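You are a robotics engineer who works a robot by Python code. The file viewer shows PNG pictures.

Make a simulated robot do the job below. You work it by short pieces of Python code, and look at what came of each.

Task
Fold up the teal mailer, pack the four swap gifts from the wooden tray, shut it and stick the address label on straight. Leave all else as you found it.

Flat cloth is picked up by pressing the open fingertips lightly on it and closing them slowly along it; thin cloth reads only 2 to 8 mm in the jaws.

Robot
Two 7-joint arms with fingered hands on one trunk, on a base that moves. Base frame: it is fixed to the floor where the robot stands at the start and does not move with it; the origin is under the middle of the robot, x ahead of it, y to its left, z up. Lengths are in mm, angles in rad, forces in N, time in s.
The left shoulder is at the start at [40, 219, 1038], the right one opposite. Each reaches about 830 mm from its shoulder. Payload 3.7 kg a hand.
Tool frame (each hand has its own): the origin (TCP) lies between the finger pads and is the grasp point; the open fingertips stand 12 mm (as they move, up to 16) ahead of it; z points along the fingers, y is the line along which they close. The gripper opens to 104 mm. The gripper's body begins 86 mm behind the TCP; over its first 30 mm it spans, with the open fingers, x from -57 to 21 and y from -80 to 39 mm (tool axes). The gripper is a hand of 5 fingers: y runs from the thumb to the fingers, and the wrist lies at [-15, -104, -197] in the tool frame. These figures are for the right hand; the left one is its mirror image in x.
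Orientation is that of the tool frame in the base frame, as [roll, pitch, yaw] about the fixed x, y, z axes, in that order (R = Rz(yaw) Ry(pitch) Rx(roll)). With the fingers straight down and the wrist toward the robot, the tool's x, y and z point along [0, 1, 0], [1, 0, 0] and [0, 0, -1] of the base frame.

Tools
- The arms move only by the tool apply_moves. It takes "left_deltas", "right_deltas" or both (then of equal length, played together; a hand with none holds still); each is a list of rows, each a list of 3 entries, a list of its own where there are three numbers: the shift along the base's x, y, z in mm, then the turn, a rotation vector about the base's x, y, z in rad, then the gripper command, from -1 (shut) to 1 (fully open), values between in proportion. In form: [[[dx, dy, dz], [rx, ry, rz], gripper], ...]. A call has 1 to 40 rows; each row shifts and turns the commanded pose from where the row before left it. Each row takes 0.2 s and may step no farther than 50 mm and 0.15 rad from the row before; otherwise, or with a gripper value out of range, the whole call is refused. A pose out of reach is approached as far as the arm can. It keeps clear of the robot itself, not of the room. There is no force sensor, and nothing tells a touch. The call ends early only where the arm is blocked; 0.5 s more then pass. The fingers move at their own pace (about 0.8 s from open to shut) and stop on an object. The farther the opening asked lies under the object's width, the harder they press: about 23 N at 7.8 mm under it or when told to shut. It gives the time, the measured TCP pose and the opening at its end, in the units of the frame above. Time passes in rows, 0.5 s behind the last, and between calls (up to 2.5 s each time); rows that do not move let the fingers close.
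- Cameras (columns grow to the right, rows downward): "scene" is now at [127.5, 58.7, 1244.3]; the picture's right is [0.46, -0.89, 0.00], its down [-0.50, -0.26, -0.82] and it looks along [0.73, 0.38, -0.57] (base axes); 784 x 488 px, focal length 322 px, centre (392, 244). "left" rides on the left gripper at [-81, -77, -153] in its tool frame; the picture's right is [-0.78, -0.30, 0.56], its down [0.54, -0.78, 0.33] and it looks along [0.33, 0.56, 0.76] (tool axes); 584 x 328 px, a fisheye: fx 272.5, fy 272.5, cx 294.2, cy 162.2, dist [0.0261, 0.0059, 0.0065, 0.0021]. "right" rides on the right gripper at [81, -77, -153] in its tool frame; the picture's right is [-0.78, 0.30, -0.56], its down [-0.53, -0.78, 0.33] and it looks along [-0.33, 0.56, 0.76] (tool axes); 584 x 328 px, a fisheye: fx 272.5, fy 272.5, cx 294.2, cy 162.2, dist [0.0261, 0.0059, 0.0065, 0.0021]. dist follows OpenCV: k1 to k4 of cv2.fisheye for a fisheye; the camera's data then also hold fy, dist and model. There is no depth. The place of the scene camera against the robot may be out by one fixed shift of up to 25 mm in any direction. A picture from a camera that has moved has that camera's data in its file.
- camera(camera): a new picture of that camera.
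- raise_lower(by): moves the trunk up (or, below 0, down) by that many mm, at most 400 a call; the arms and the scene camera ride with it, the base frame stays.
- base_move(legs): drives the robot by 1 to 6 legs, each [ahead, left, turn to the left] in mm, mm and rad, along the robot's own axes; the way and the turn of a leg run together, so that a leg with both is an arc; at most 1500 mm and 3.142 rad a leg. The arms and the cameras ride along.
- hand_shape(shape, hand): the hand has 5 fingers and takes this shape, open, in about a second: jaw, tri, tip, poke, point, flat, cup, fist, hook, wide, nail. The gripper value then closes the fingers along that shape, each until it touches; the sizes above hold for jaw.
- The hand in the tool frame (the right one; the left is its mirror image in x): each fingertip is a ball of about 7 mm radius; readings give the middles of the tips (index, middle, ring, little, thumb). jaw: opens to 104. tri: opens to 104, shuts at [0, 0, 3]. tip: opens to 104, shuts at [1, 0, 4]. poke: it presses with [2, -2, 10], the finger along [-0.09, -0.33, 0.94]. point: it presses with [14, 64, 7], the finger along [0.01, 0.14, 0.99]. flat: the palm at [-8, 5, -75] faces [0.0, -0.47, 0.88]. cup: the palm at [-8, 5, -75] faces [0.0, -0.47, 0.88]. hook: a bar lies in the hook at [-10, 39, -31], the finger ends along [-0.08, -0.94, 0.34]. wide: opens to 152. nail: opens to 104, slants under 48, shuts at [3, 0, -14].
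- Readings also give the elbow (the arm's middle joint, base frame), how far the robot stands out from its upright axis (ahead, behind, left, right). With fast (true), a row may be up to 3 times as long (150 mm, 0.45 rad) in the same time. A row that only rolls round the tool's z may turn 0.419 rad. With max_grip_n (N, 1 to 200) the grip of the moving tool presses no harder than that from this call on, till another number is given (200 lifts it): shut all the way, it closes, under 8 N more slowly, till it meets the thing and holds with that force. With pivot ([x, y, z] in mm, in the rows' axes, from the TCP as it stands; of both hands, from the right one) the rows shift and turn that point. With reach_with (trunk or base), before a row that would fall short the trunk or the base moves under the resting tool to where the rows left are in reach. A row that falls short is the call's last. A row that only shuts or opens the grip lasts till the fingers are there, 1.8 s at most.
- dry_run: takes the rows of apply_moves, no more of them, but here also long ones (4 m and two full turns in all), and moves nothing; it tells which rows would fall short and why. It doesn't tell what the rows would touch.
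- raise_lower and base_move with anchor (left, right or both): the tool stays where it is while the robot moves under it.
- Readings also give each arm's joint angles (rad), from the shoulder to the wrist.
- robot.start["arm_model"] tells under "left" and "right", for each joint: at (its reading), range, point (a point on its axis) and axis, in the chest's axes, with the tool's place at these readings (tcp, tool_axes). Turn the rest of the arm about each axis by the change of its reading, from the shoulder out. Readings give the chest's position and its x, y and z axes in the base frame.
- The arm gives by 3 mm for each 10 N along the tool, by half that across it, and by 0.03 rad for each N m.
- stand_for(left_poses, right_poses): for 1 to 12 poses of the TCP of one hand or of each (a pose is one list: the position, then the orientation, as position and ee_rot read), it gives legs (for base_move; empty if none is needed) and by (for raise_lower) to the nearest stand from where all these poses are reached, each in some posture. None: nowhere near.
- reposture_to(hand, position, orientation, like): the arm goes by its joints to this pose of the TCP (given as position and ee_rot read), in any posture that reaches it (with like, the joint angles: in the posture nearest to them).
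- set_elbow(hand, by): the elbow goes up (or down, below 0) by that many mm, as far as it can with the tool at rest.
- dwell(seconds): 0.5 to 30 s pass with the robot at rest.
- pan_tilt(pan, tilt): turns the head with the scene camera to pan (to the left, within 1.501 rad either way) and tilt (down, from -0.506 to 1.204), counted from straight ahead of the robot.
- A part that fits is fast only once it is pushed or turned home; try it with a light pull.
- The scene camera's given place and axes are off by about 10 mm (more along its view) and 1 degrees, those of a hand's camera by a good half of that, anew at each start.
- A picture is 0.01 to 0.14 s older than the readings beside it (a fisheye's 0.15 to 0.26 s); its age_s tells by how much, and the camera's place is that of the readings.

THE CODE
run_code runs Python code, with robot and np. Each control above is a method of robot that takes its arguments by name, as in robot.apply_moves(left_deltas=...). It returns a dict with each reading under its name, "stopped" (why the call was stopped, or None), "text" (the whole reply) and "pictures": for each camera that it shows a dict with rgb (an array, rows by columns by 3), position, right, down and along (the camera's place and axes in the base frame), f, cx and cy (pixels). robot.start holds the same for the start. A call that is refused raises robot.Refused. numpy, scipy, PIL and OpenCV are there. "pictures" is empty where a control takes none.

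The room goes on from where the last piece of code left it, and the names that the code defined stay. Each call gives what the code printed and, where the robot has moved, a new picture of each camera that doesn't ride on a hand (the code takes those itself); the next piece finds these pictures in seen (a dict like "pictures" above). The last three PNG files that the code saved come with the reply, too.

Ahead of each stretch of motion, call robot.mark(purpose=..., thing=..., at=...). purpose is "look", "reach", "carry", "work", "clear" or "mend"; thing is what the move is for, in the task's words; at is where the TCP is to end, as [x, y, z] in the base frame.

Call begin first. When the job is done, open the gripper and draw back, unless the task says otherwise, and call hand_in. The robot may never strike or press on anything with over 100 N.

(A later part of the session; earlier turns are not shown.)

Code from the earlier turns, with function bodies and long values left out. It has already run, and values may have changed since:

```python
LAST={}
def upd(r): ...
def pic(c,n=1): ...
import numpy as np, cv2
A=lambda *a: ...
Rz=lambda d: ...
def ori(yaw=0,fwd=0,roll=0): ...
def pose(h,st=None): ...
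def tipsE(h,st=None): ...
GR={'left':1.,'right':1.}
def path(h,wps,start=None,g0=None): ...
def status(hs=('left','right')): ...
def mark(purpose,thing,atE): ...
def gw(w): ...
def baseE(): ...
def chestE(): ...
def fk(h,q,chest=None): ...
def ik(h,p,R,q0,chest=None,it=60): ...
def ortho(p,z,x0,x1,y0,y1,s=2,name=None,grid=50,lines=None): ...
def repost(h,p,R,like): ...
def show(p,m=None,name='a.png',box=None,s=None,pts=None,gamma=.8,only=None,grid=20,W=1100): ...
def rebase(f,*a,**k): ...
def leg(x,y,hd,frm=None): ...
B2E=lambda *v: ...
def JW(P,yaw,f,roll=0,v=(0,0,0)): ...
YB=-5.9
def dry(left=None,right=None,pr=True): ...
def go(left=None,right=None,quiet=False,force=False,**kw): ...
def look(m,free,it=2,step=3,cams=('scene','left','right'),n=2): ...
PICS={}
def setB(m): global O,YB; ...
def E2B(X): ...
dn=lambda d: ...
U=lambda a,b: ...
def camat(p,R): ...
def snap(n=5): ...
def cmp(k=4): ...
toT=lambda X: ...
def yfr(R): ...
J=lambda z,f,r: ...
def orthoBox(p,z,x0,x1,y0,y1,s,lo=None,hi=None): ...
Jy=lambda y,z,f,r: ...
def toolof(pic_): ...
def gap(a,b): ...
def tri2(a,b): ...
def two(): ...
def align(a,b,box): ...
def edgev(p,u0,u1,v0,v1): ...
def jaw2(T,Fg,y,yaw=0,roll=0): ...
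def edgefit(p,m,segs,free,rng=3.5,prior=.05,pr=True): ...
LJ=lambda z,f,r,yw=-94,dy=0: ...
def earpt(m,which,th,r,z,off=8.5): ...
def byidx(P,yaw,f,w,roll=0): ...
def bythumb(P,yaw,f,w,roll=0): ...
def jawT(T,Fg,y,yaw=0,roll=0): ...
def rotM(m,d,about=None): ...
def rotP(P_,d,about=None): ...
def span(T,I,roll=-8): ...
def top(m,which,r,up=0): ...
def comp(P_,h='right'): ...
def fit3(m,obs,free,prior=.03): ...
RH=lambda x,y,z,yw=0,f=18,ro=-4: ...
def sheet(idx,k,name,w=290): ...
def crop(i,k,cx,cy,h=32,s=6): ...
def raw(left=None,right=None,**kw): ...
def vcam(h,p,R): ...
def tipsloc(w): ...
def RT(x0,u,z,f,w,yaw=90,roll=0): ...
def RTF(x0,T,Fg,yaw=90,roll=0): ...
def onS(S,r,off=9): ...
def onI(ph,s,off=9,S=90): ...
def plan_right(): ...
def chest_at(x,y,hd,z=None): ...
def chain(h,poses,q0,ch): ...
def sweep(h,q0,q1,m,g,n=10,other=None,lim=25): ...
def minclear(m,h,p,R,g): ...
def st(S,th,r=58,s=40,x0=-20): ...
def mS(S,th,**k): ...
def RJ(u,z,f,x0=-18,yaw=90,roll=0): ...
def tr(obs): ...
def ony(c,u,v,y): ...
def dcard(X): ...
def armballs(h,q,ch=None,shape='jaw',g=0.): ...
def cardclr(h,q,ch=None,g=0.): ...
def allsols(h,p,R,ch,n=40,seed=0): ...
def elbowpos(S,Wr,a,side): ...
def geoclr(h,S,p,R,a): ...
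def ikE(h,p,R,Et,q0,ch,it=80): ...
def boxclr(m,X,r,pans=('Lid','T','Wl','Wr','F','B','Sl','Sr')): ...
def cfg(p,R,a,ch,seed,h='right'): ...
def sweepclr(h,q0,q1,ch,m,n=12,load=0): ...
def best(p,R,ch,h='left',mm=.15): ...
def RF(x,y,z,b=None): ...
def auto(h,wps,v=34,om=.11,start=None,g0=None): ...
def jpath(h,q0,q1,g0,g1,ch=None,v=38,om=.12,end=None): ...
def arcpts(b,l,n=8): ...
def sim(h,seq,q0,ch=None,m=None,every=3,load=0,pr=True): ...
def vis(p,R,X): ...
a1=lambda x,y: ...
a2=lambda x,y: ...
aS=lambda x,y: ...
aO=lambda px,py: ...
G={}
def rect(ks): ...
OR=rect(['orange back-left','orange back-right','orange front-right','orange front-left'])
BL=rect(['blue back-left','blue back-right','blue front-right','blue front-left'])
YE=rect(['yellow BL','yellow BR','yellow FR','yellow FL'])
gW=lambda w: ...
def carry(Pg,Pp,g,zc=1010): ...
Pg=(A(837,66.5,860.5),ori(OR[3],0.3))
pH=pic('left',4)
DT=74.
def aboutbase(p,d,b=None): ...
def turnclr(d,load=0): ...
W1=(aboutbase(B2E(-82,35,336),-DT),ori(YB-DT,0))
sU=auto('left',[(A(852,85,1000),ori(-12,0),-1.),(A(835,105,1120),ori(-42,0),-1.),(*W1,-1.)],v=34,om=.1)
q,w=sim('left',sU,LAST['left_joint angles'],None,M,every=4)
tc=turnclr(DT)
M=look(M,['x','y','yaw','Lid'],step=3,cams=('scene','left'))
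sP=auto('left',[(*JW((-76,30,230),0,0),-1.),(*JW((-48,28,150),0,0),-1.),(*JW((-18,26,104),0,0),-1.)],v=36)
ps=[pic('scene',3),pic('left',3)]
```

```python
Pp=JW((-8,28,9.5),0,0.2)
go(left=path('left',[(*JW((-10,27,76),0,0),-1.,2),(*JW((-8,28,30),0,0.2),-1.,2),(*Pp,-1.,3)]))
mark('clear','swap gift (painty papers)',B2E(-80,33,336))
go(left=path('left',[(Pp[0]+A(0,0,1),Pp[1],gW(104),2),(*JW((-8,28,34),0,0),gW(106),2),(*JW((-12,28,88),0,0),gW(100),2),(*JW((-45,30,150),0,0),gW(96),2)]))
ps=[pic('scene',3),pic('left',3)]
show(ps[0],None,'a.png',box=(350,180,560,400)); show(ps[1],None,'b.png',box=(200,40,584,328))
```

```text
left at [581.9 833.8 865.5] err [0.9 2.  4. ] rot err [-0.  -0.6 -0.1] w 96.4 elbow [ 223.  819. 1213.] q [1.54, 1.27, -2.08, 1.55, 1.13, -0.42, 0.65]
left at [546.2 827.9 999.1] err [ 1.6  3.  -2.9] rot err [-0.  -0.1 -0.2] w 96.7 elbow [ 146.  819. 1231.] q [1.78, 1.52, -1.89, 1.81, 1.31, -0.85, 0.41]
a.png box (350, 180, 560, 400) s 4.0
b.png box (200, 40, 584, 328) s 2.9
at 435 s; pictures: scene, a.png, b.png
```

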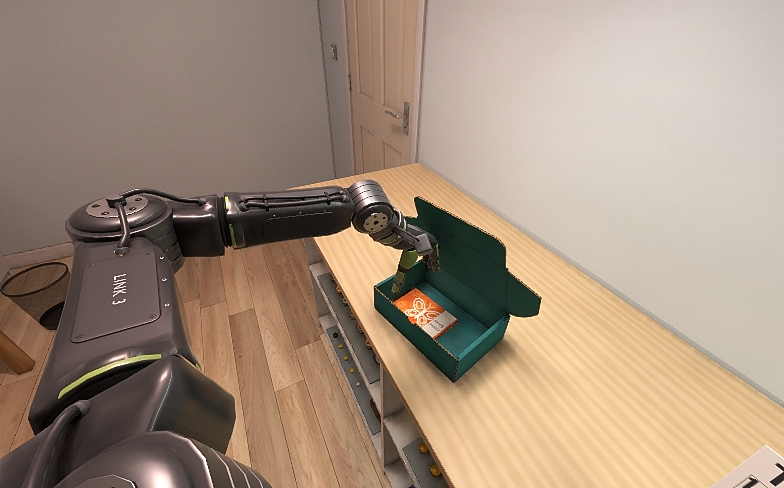

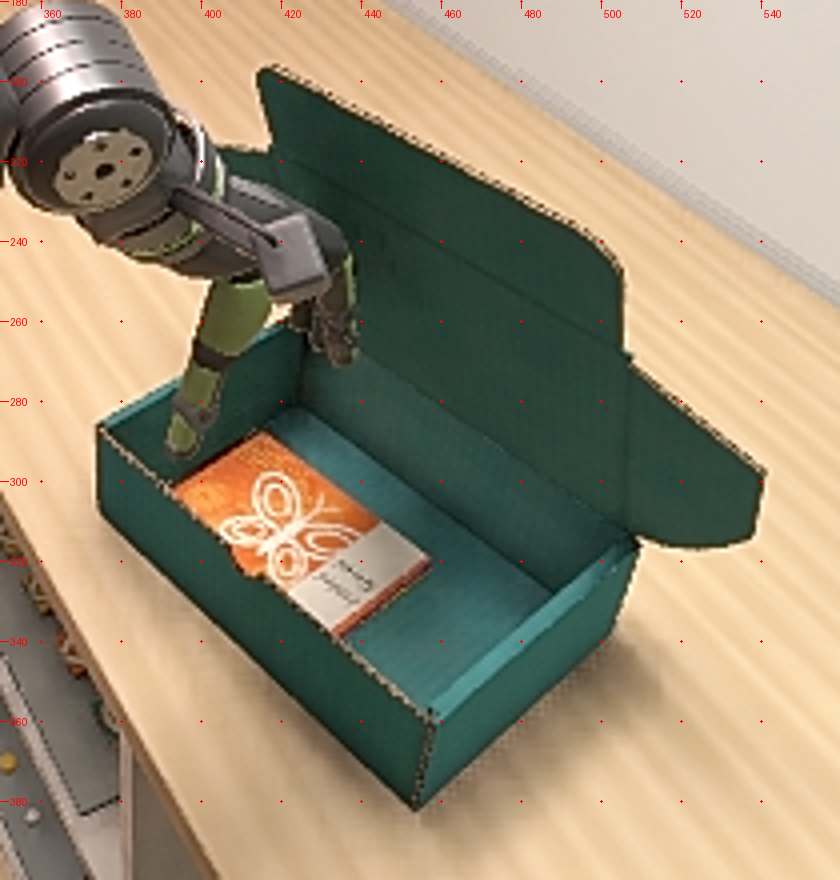

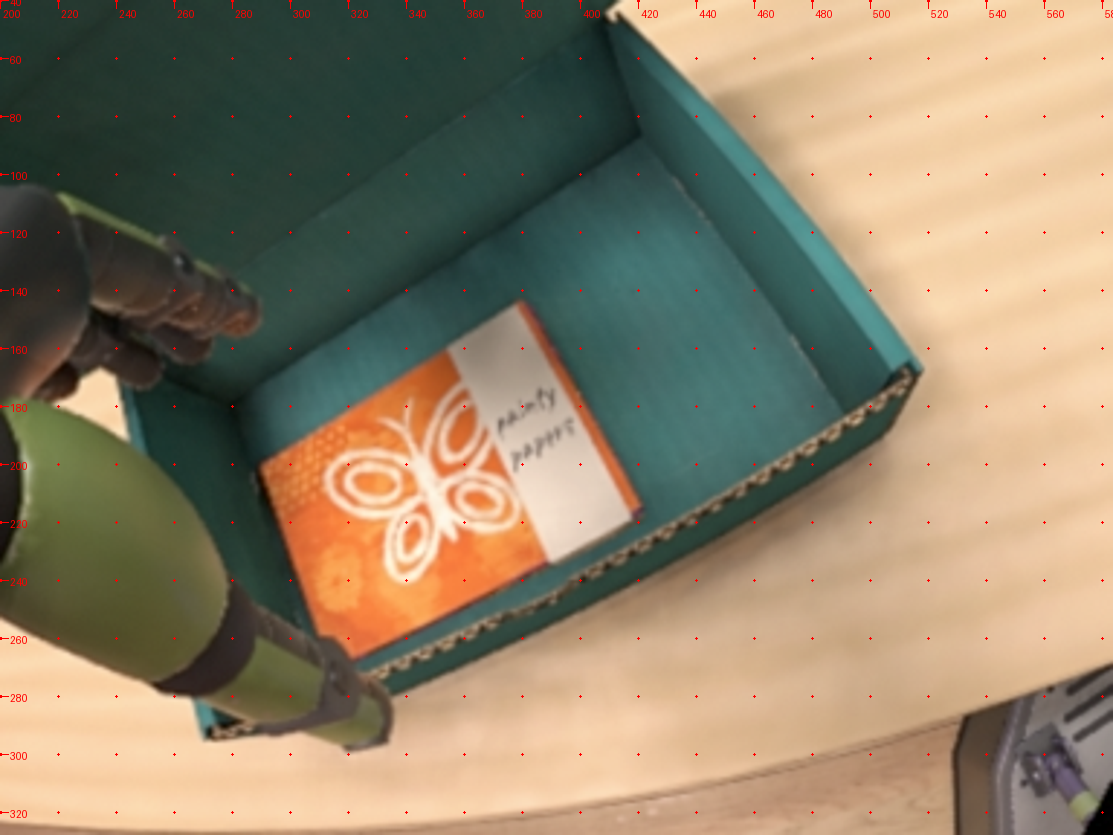

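```python
Wb=JW((-82,35,336),0,0)
go(left=auto('left',[(*JW((-74,32,230),0,0),gW(100)),(*Wb,gW(104))],v=42),quiet=True)
mark('reach','swap gift (blue cards)',BL[0])
upd(robot.hand_shape(shape='tri',hand='left')); GR['left']=1.; print(LAST['left_fingertips'],LAST['left_gripper_width'])
d=-60-baseE()[2]; tc=turnclr(d); print(tc); assert tc.min()>22
rebase(robot.base_move,legs=[leg(194,277,-60)]); print(baseE()); status(['left'])
pV3=pic('left',5); ortho(pV3,862,680,1050,-100,260,2.5,'b.png',lines=[[G[k] for k in('blue back-left','blue back-right','blue front-right','blue front-left','blue back-left')],[G[k] for k in('yellow BL','yellow BR','yellow FR','yellow FL','yellow BL')]])
show(pV3,None,'a.png',box=(150,60,520,328))
```

```text
[[-8.9, 59.1, 2.8], [9.3, 58.3, 3.8], [24.7, -6.3, -51.4], [37.4, -9.1, -57.9], [-0.3, -60.0, 1.3]] 95.7
[ 98.  37.  87. 159.]
None [196.1 279.3 -60.3] 1227.5
[196.1 279.3 -60.3]
left at [ 806.5  131.2 1188.9] err [0. 0. 0.] rot err [0. 0. 0.] w 95.9 elbow [ 700.  479. 1247.] q [2.01, 1.52, -1.5, 1.8, 1.52, -1.45, 0.3]
a.png box (150, 60, 520, 328) s 3.0
at 443 s; pictures: scene, b.png, a.png
```

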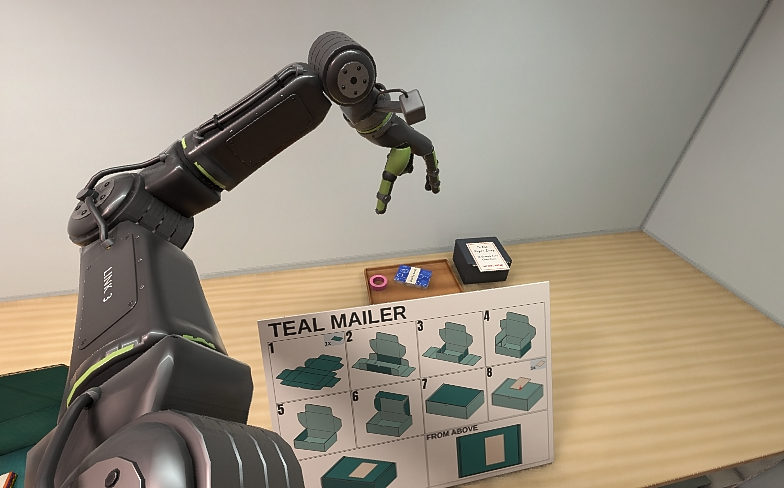

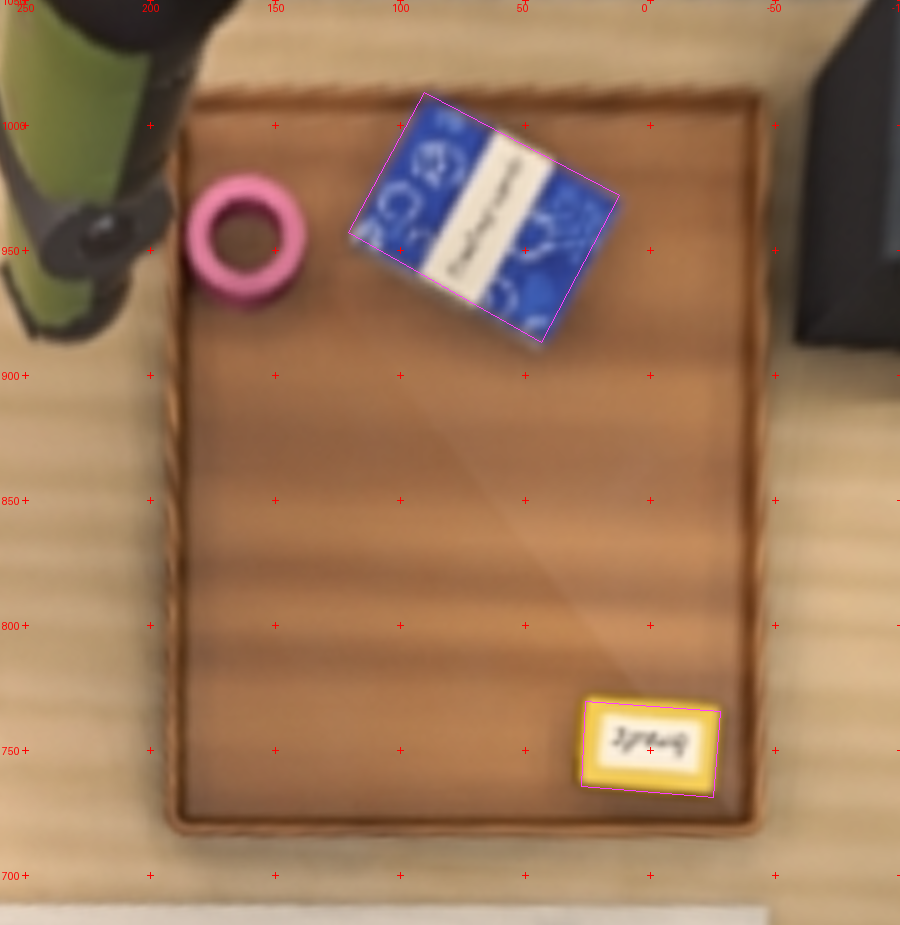

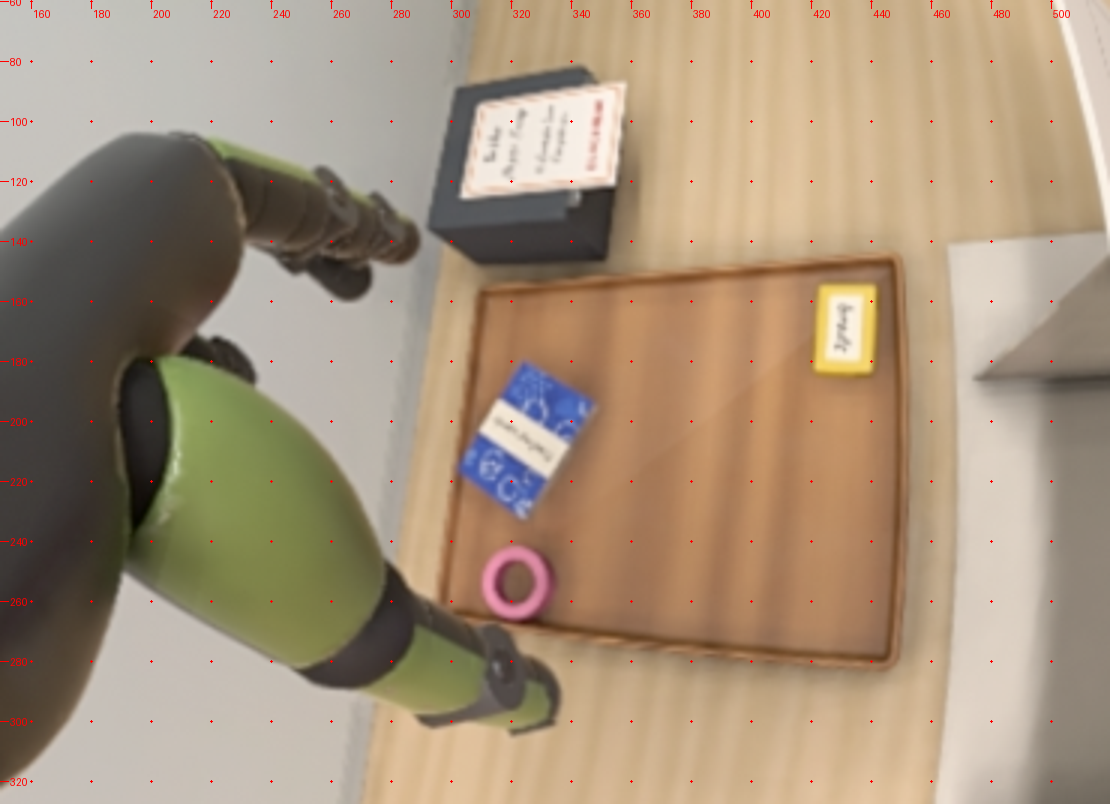

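```python
def hovercfg(p,R,q3=-2.38,seed=None,ch=None):
    b=None; seed=A(LAST['left_joint angles'] if seed is None else seed)
    for a in np.arange(15,70,4):
        q=cfg(p,R,a,ch,seed,'left')
        if q is None or q[2]<q3 or not(1.3<q[0]<2.7): continue
        c=fk('left',q,ch)[2][3][2]
        if b is None or c>b[0]: b=(c,q)
    return b[1]
n_,t_=Rz(BL[3])[:,0],Rz(BL[3])[:,1]
Pg=(A(*(BL[0]-n_*2-t_*11)[:2],866),ori(BL[3],0)); Ph=(Pg[0]+A(0,0,45),Pg[1])
qh=hovercfg(*Ph,seed=[1.75,1.15,-2.3,1.25,1.2,-.55,1.0]); print(qh.round(2),fk('left',qh)[2][3].round(0),round(cardclr('left',qh)))
sc=sweepclr('left',LAST['left_joint angles'],qh,None,M,n=20); print(sc)
qg,_=ik('left',*Pg,qh); print(qg.round(2),fk('left',qg)[2][3].round(0),round(cardclr('left',qg)))
X=np.vstack([armballs('left',A(LAST['left_joint angles'])+(qh-A(LAST['left_joint angles']))*t,g=1.)[0] for t in np.linspace(0,1,11)]); print('max x',X[:,0].max())
assert sc[0][0]>40 and X[:,0].max()<1035
repost('left',*Ph,qh); print('card clr',round(cardclr('left',LAST['left_joint angles'])))
pH=pic('left',5); show(pH,None,'a.png',box=(200,60,480,328),gamma=1,pts=np.vstack([tipsE('left')]+[G[k] for k in G if k.startswith('blue')]))
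ortho(pH,862,880,1050,-20,190,4.5,'b.png',lines=[[G[k] for k in('blue back-left','blue back-right','blue front-right','blue front-left','blue back-left')]])
```

```text
[ 1.7  1.1 -2.3  1.2  1.3 -0.6  0.9] [ 723.  336. 1240.] 66
([66, 195, 50], 'tilt 7', [[826.0, 97.0, 1151.0], [849.0, 73.0, 1107.0], [872.0, 58.0, 1061.0], [895.0, 50.0, 1014.0], [918.0, 49.0, 971.0], [941.0, 54.0, 933.0]])
[ 1.6  1.  -2.3  1.1  1.3 -0.5  1. ] [ 722.  319. 1220.] 51
max x 1030.4522701932958
None
left at [956.8  57.2 911.4] err [ 0.3 -0.7  0.4] rot err [-0.1  0.   0.2] w 95.9 elbow [ 723.  348. 1235.] q [1.66, 1.09, -2.17, 1.17, 1.26, -0.63, 0.94]
card clr 60
a.png box (200, 60, 480, 328) s 3.3
at 449 s; pictures: scene, a.png, b.png
```

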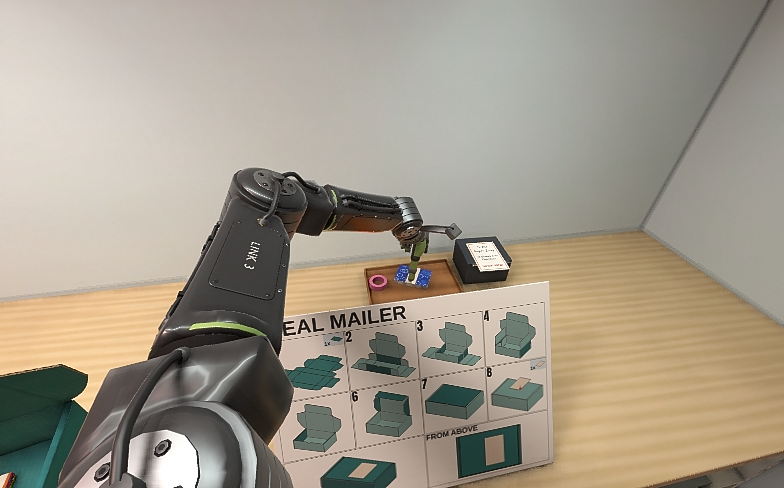

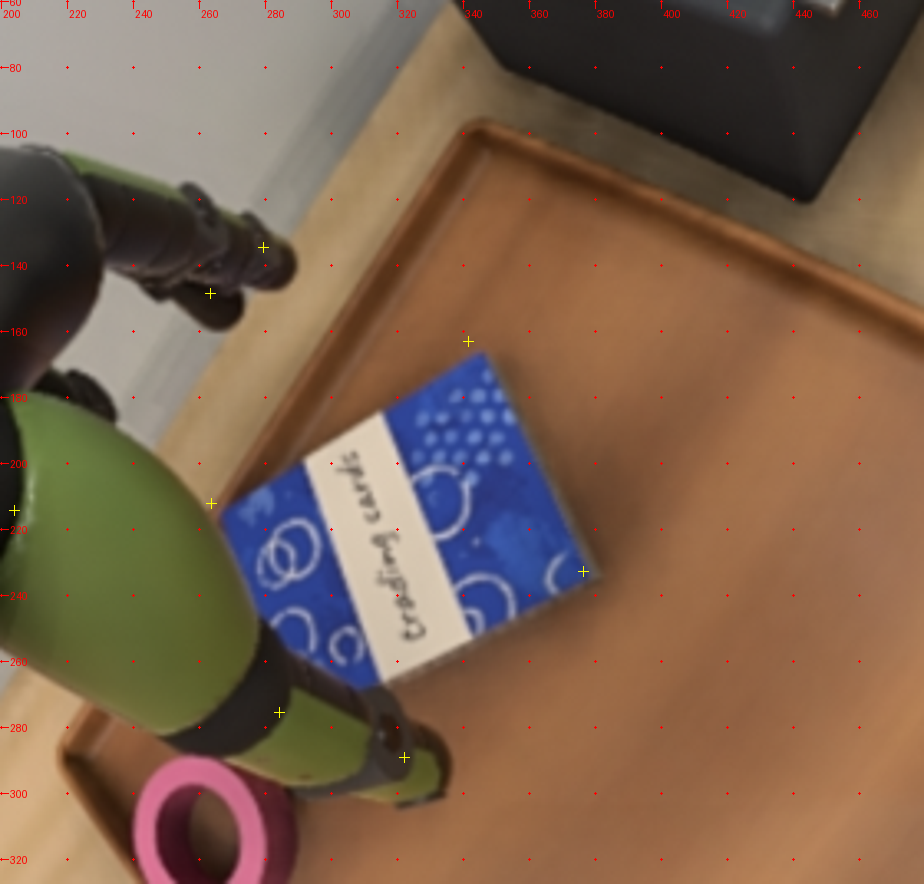

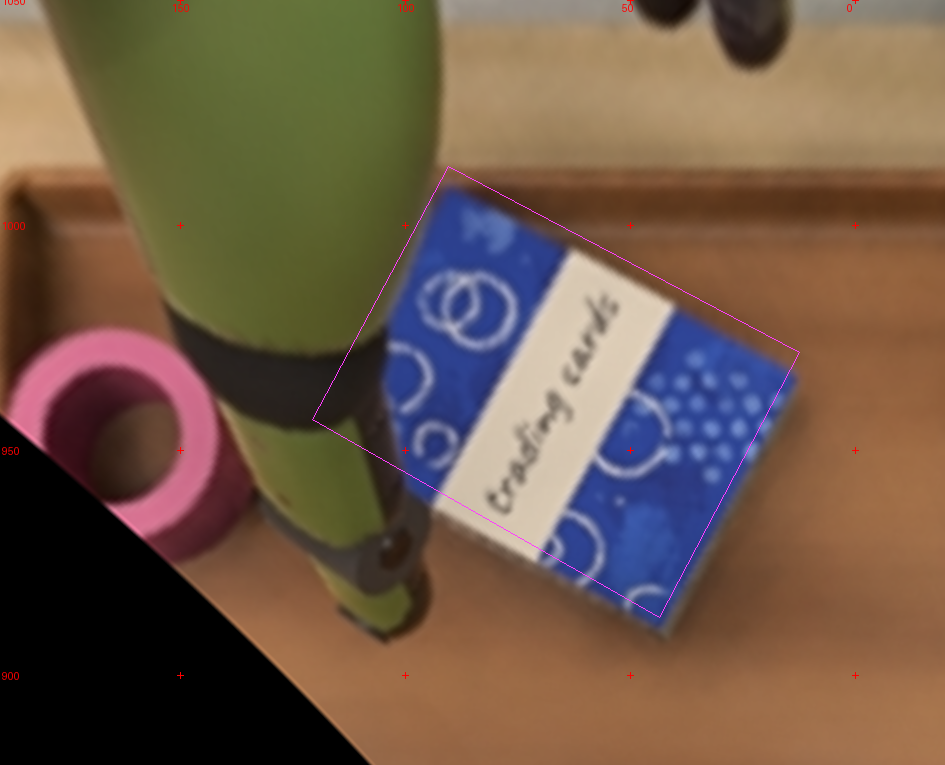

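```python
import inspect
import types
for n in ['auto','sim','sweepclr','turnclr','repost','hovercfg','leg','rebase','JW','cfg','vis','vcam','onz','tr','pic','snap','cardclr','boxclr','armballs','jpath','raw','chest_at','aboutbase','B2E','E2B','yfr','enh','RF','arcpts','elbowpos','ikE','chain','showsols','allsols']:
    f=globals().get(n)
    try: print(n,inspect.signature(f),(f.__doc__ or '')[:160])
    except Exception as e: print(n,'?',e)
status()
print(BL,YE,OR,Pg,W1,Wb,GR)
print(tipsE('left').round(1))
pl=pic('left',2); ps=pic('scene',2)
show(pl,None,'a.png',pts=tipsE('left'))
show(ps,None,'b.png',pts=tipsE('left'))
```

```text
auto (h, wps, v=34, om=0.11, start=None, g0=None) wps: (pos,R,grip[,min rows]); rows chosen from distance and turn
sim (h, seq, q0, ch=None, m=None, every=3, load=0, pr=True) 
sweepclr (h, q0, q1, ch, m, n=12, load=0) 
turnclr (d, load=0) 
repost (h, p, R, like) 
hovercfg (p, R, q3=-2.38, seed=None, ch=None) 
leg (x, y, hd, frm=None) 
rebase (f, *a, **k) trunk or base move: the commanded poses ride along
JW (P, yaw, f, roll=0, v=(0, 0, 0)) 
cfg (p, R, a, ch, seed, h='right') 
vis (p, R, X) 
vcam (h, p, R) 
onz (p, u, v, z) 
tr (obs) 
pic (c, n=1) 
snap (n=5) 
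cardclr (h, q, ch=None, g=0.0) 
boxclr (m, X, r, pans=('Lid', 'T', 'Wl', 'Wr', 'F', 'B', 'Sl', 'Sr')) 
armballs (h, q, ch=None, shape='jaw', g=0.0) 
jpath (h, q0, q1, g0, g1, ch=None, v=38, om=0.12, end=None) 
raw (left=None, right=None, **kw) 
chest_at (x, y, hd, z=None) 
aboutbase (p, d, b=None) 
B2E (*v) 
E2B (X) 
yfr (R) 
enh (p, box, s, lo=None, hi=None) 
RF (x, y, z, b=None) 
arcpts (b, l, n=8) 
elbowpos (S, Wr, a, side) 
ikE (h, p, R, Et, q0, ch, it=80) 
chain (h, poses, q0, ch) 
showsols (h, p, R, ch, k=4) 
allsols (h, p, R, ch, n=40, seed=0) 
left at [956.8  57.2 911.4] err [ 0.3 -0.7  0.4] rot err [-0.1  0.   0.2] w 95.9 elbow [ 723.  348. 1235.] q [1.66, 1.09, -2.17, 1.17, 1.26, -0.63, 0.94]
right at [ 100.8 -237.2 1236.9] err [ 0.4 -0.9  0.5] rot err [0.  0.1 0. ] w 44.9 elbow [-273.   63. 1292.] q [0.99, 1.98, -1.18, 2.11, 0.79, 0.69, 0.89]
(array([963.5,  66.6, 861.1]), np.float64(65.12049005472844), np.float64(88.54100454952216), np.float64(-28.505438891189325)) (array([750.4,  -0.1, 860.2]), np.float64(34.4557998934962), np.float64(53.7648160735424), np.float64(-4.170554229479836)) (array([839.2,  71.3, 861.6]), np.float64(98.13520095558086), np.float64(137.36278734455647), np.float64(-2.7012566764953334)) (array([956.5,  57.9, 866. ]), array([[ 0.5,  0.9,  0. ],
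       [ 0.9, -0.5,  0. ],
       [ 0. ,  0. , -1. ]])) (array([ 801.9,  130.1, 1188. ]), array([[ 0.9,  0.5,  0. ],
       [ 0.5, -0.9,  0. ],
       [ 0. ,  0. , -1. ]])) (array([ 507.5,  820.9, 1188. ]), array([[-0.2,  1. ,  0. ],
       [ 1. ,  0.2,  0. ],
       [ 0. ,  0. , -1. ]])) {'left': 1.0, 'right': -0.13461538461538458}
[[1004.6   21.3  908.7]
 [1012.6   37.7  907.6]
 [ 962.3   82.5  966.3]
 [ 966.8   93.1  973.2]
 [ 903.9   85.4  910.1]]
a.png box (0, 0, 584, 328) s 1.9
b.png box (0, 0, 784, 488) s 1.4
at 453 s; pictures: a.png, b.png
```

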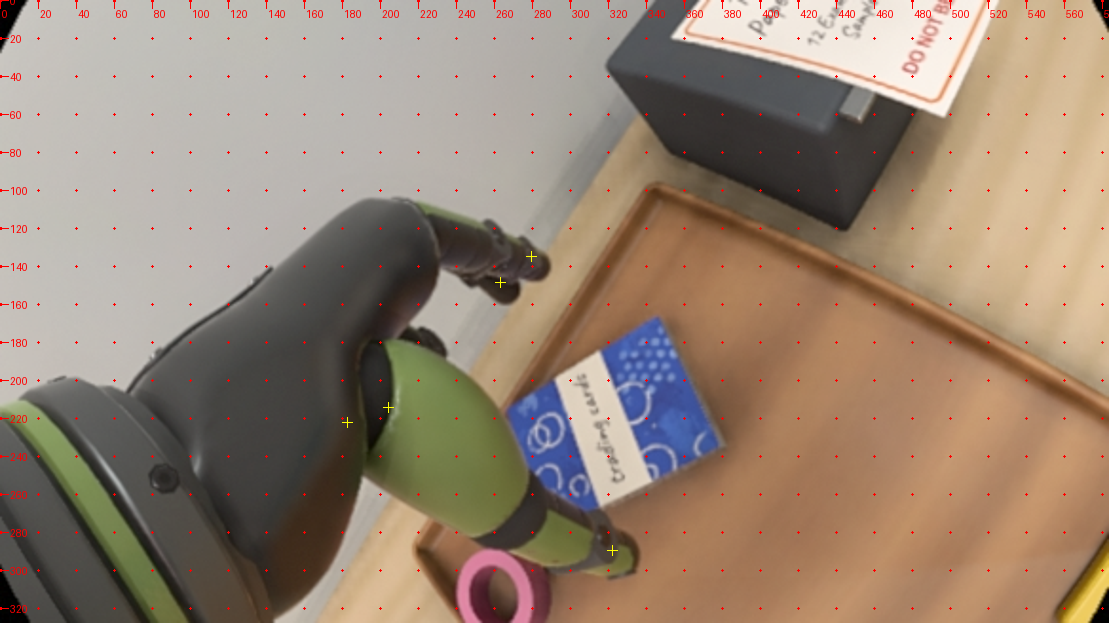

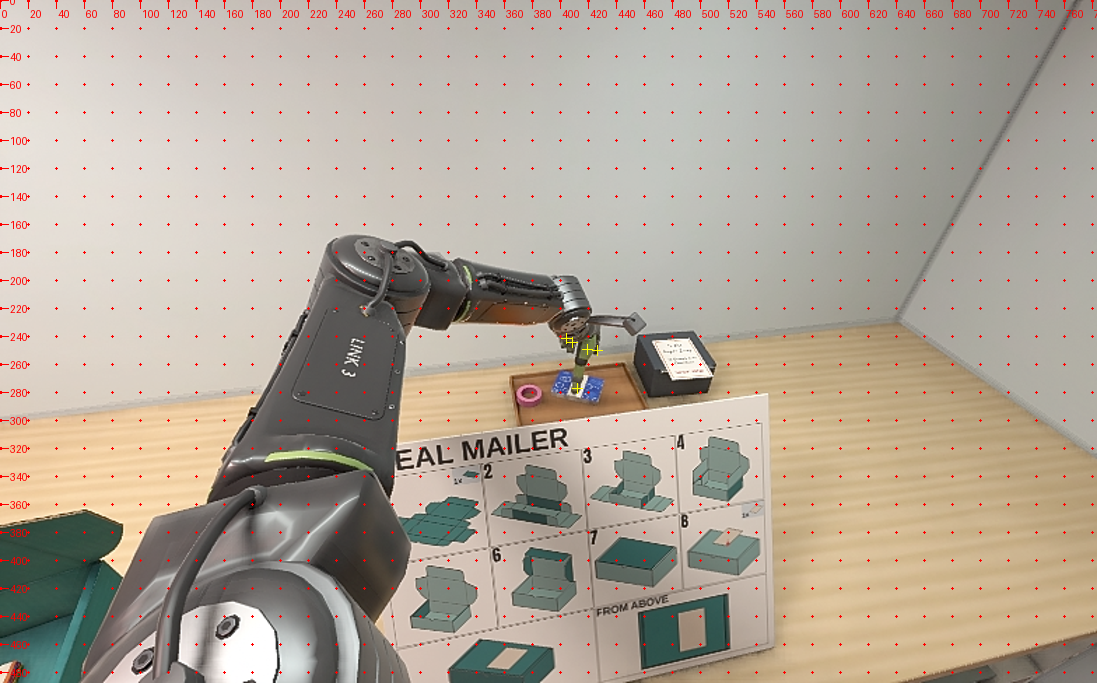

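```python
def circ(c,r,n=16): return [A(c[0]+r*np.cos(a),c[1]+r*np.sin(a)) for a in np.linspace(0,2*np.pi,n+1)]
def rect(c,dx,dy,yaw): return [A(c[0],c[1])+Rz(yaw)[:2,:2]@A(a*dx/2,b*dy/2) for a,b in((1,1),(1,-1),(-1,-1),(-1,1),(1,1))]
w=76; P=Pg[0]; R=Pg[1]
T=[P+R@A(-9,w/2+7,3),P+R@A(9,w/2+7,3),P+R@A(0,-w/2-8,3)]
L=[circ(t,7) for t in T]+[rect(*BL)]
ortho(pl,862,880,1040,-50,200,4,'a.png',grid=20,lines=L)
print(np.round(T,1)); print(LAST['left_fingertips'])
```

```text
[[ 991.8   28.5  863. ]
 [1000.4   44.3  863. ]
 [ 916.1   79.8  863. ]]
[[-8.9, 59.1, 2.8], [9.3, 58.3, 3.8], [24.8, -7.2, -55.0], [36.2, -8.2, -61.9], [-0.3, -60.0, 1.3]]
at 453 s; pictures: a.png
```

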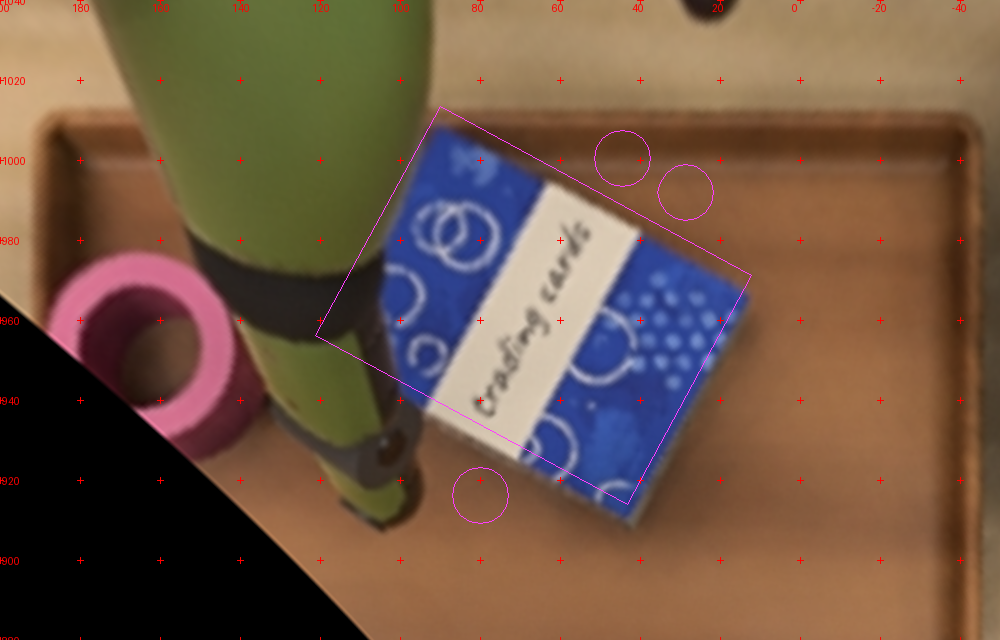

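```python
print(LAST['right_fingertips'])
Pg=(A(953.3,54.0,866.5),Pg[1])
seq=auto('left',[(A(954.5,55,886),None,gw(77),3),(Pg[0],None,gw(77),3)])
print(len(seq)); sim('left',seq,LAST['left_joint angles'],every=2)
mark('reach','blue trading cards',Pg[0])
go(left=seq,max_grip_n=12)
print(tipsE('left').round(1),LAST['left_fingertips'])
pl=pic('left',2); show(pl,None,'a.png',pts=tipsE('left'),box=(200,80,440,328))
```

```text
[[5.8, 28.8, 3.9], [-11.0, 30.0, 4.7], [-26.7, 30.9, -0.3], [-41.8, 31.6, -11.9], [-0.9, -30.1, 3.2]]
6
1 [955.  56. 894.] elb [ 724.  335. 1225.] q [1.62, 1.07, -2.17, 1.14, 1.25, -0.59, 0.98] m 0.39 j3 card 54@6 box 999 
3 [954.  55. 879.] elb [ 724.  329. 1219.] q [1.58, 1.05, -2.18, 1.12, 1.24, -0.56, 1.0] m 0.39 j3 card 50@6 box 999 
5 [953.  54. 866.] elb [ 723.  324. 1213.] q [1.55, 1.03, -2.18, 1.1, 1.23, -0.53, 1.02] m 0.38 j3 card 46@6 box 999 
worst card 46 box 999
left at [953.   54.8 866.5] err [-0.3  0.8  0. ] rot err [-0.1  0.   0.2] w 77.8 elbow [ 724.  330. 1213.] q [1.54, 1.03, -2.16, 1.1, 1.22, -0.55, 1.02]
[[988.4  26.3 863. ]
 [996.5  40.9 863.3]
 [958.1  80.1 922.2]
 [963.7  91.2 928.3]
 [913.   77.1 863.2]] [[-8.3, 44.7, 3.5], [8.4, 44.9, 3.2], [24.6, -7.5, -55.8], [37.0, -7.9, -61.9], [0.6, -45.8, 3.3]]
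a.png box (200, 80, 440, 328) s 3.5
at 455 s; pictures: scene, a.png
```

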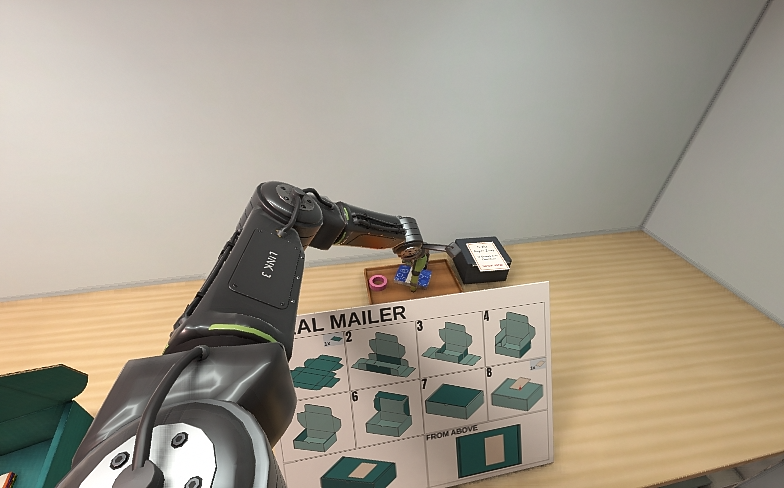

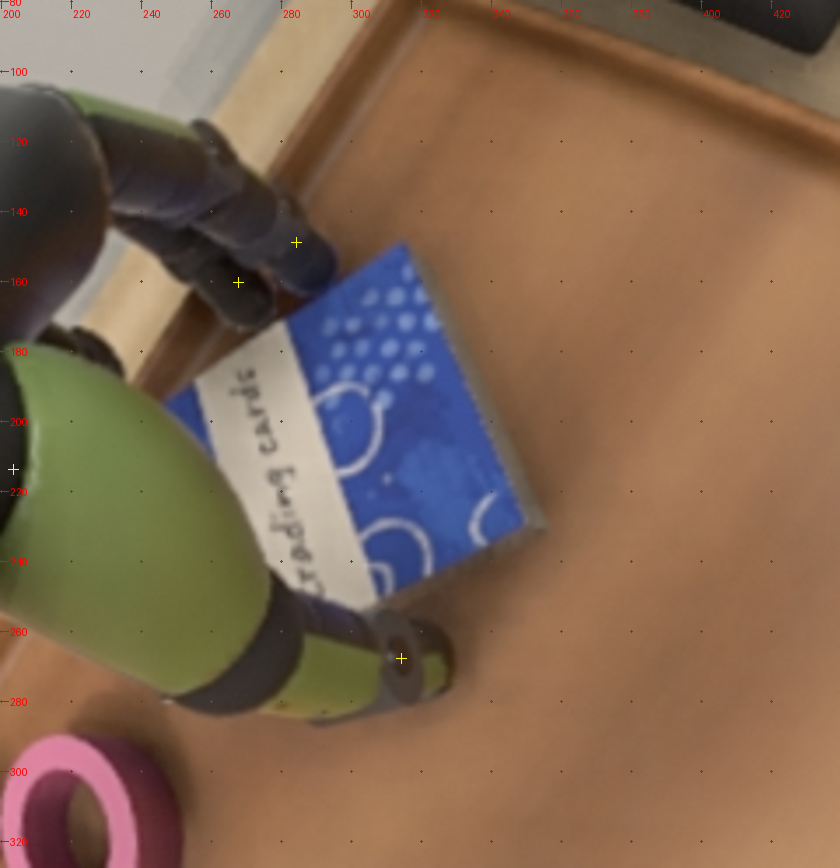

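```python
mark('reach','blue trading cards',Pg[0]-A(0,0,1.7))
p1=Pg[0]-A(0,0,1.7)
go(left=[(p1,Pg[1],gw(68)),(p1,Pg[1],-1.),(p1,Pg[1],-1.)],max_grip_n=12)
print(tipsE('left').round(1),LAST['left_fingertips'])
pl=pic('left',2); show(pl,None,'a.png',pts=tipsE('left'),box=(200,80,440,328))
```

```text
left at [952.9  54.5 866.6] err [-0.4  0.5  1.8] rot err [-0.1  0.   0.1] w 59.3 elbow [ 721.  327. 1208.] q [1.54, 1.03, -2.16, 1.1, 1.23, -0.54, 1.02]
[[981.9  29.2 862.2]
 [989.1  44.5 863.8]
 [958.6  79.7 930.1]
 [964.   90.8 935. ]
 [920.3  72.1 863.6]] [[-8.4, 37.5, 4.4], [8.5, 36.6, 2.8], [24.8, -7.0, -63.6], [37.1, -7.5, -68.5], [0.0, -37.0, 3.0]]
a.png box (200, 80, 440, 328) s 3.5
at 456 s; pictures: scene, a.png
```

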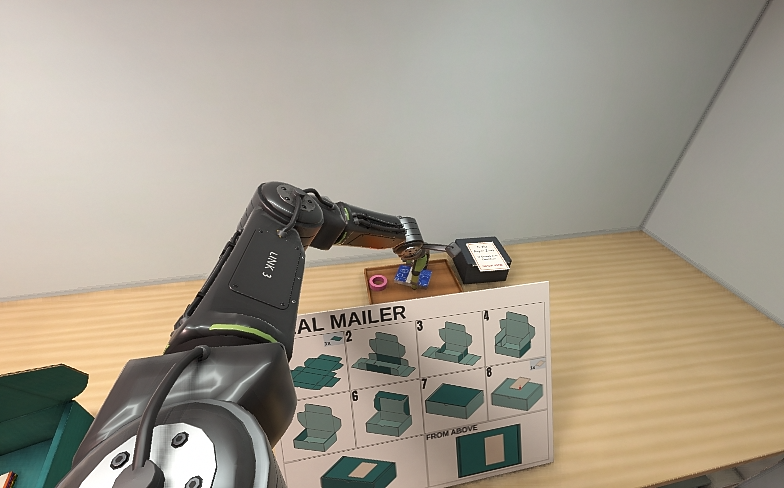

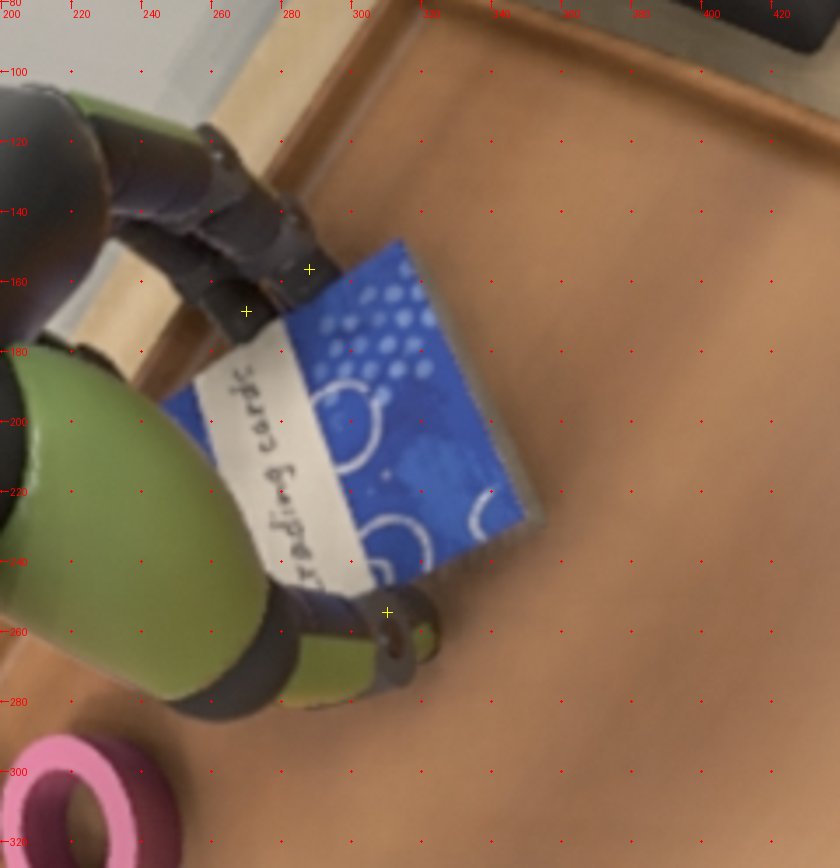

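```python
mark('carry','blue trading cards',W1[0])
R=Pg[1]
go(left=[(A(953.3,54,870),R,-1.),(A(952,54.5,877),R,-1.),(A(949,55.5,888),R,-1.),(A(943,57,903),R,-1.)])
print(LAST['left_fingertips'])
pl=pic('left',2); show(pl,None,'a.png',pts=tipsE('left'),box=(200,80,440,328))
```

```text
left at [943.1  57.7 902.5] err [ 0.1  0.7 -0.5] rot err [-0.1  0.   0.2] w 59.0 elbow [ 726.  348. 1228.] q [1.64, 1.11, -2.13, 1.23, 1.17, -0.65, 1.03]
[[-8.4, 37.5, 4.4], [8.5, 36.6, 2.8], [25.5, -3.8, -66.2], [36.0, -6.2, -70.0], [-1.3, -36.3, 2.6]]
a.png box (200, 80, 440, 328) s 3.5
at 458 s; pictures: scene, a.png
```

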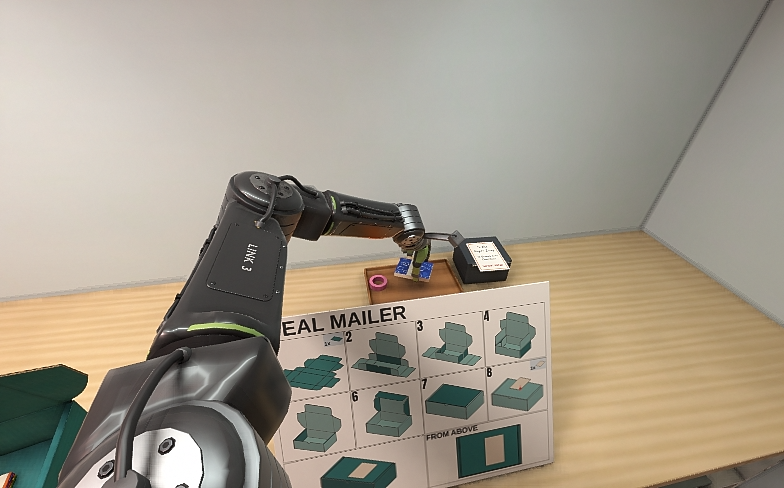

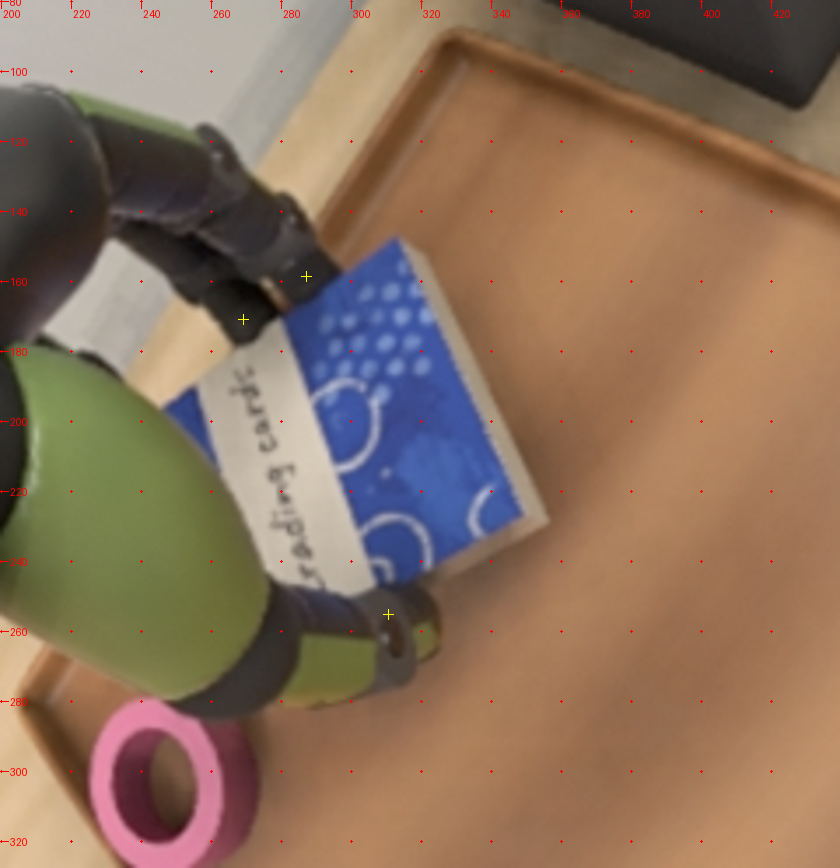

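```python
Rm=ori(-45)
seq=auto('left',[(A(905,72,955),ori(-33),-1),(A(855,95,1040),ori(-45),-1),(A(835,105,1120),ori(-54),-1),(W1[0],W1[1],-1)],v=38)
print(len(seq)); q=sim('left',seq,LAST['left_joint angles'],every=2,load=50)
print(dry(left=seq,pr=False))
```

```text
11
1 [905.  72. 955.] elb [ 720.  400. 1244.] q [1.81, 1.27, -2.13, 1.51, 1.11, -0.8, 0.98] m 0.44 j3 card 70@6 box 999 
3 [ 868.   89. 1012.] elb [ 709.  445. 1244.] q [1.96, 1.42, -2.08, 1.71, 1.17, -0.94, 0.78] m 0.49 j3 card 80@6 box 999 
5 [ 847.   99. 1068.] elb [ 702.  466. 1243.] q [2.08, 1.49, -2.0, 1.78, 1.3, -1.08, 0.57] m 0.57 j3 card 86@6 box 999 
7 [ 835.  105. 1120.] elb [ 700.  470. 1246.] q [2.17, 1.5, -1.92, 1.77, 1.42, -1.21, 0.41] m 0.65 j3 card 90@6 box 999 
9 [ 815.  120. 1167.] elb [ 697.  476. 1248.] q [2.26, 1.51, -1.84, 1.8, 1.5, -1.35, 0.32] m 0.65 j6 card 93@6 box 999 
10 [ 802.  130. 1188.] elb [ 696.  479. 1248.] q [2.31, 1.52, -1.8, 1.81, 1.55, -1.43, 0.28] m 0.58 j6 card 95@6 box 999 
worst card 64 box 999
True
at 458 s; pictures: scene
```

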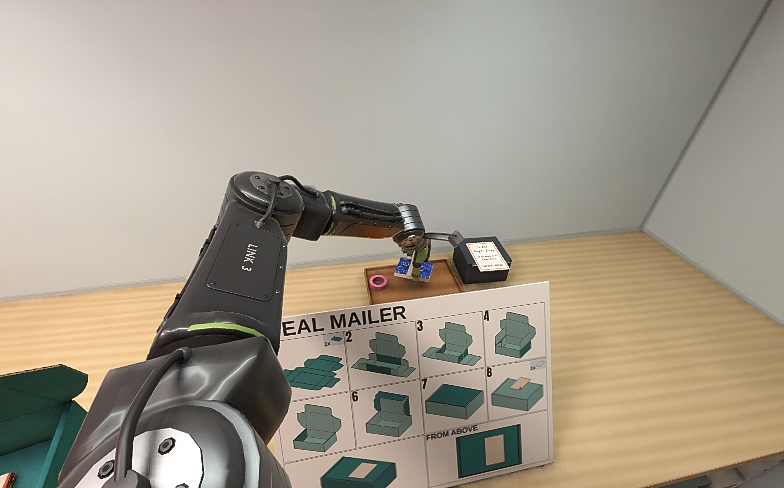

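```python
go(left=seq)
print(turnclr(74))
```

```text
left at [ 800.9  130.  1187.5] err [-1.  -0.2 -0.5] rot err [-0.1  0.3  0.1] w 59.3 elbow [ 697.  479. 1251.] q [2.16, 1.52, -1.66, 1.81, 1.54, -1.43, 0.3]
[ 96.  35.  87. 156.]
at 461 s; pictures: scene
```

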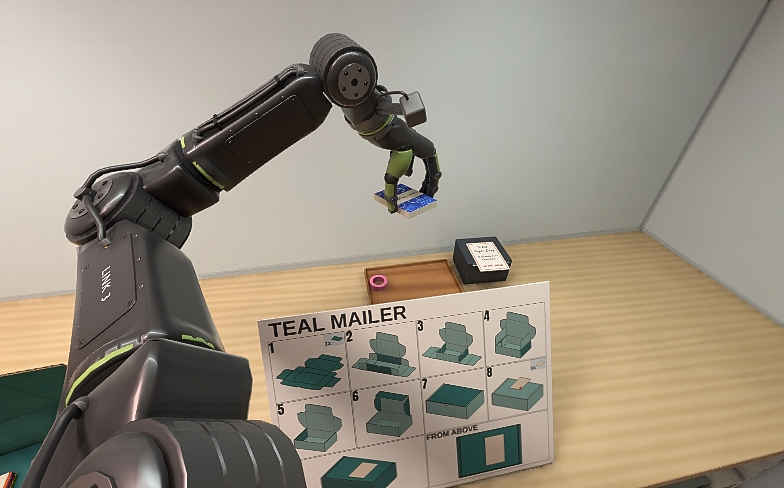

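```python
mark('carry','blue trading cards',Wb[0])
rebase(robot.base_move,legs=[[0,0,float(np.radians(74))]])
print(baseE()); status()
M=look(M,['x','y','yaw','Lid'],cams=('scene','left'))
show(PICS['scene'],M,'a.png'); show(PICS['left'],M,'b.png',box=(0,0,584,328))
print(E2B(pose('left')[0]))
```

```text
None [197.4 276.9  14.2] 1227.2
[197.4 276.9  14.2]
left at [ 499.2  819.3 1187.9] err [0. 0. 0.] rot err [0. 0. 0.] w 59.2 elbow [ 135.  813. 1245.] q [2.16, 1.52, -1.66, 1.81, 1.54, -1.43, 0.29]
right at [ 666.3   47.4 1236.4] err [0. 0. 0.] rot err [0. 0. 0.] w 44.9 elbow [ 277. -238. 1295.] q [0.99, 1.98, -1.18, 2.11, 0.79, 0.69, 0.89]
{'x': 594.0, 'y': 808.9, 'yaw': 12.7, 'Lid': 22.8}
a.png box (356, 176, 563, 402) s 3.9
b.png box (0, 0, 584, 328) s 1.9
[-90.5  35.4 335.9]
at 465 s; pictures: scene, a.png, b.png
```

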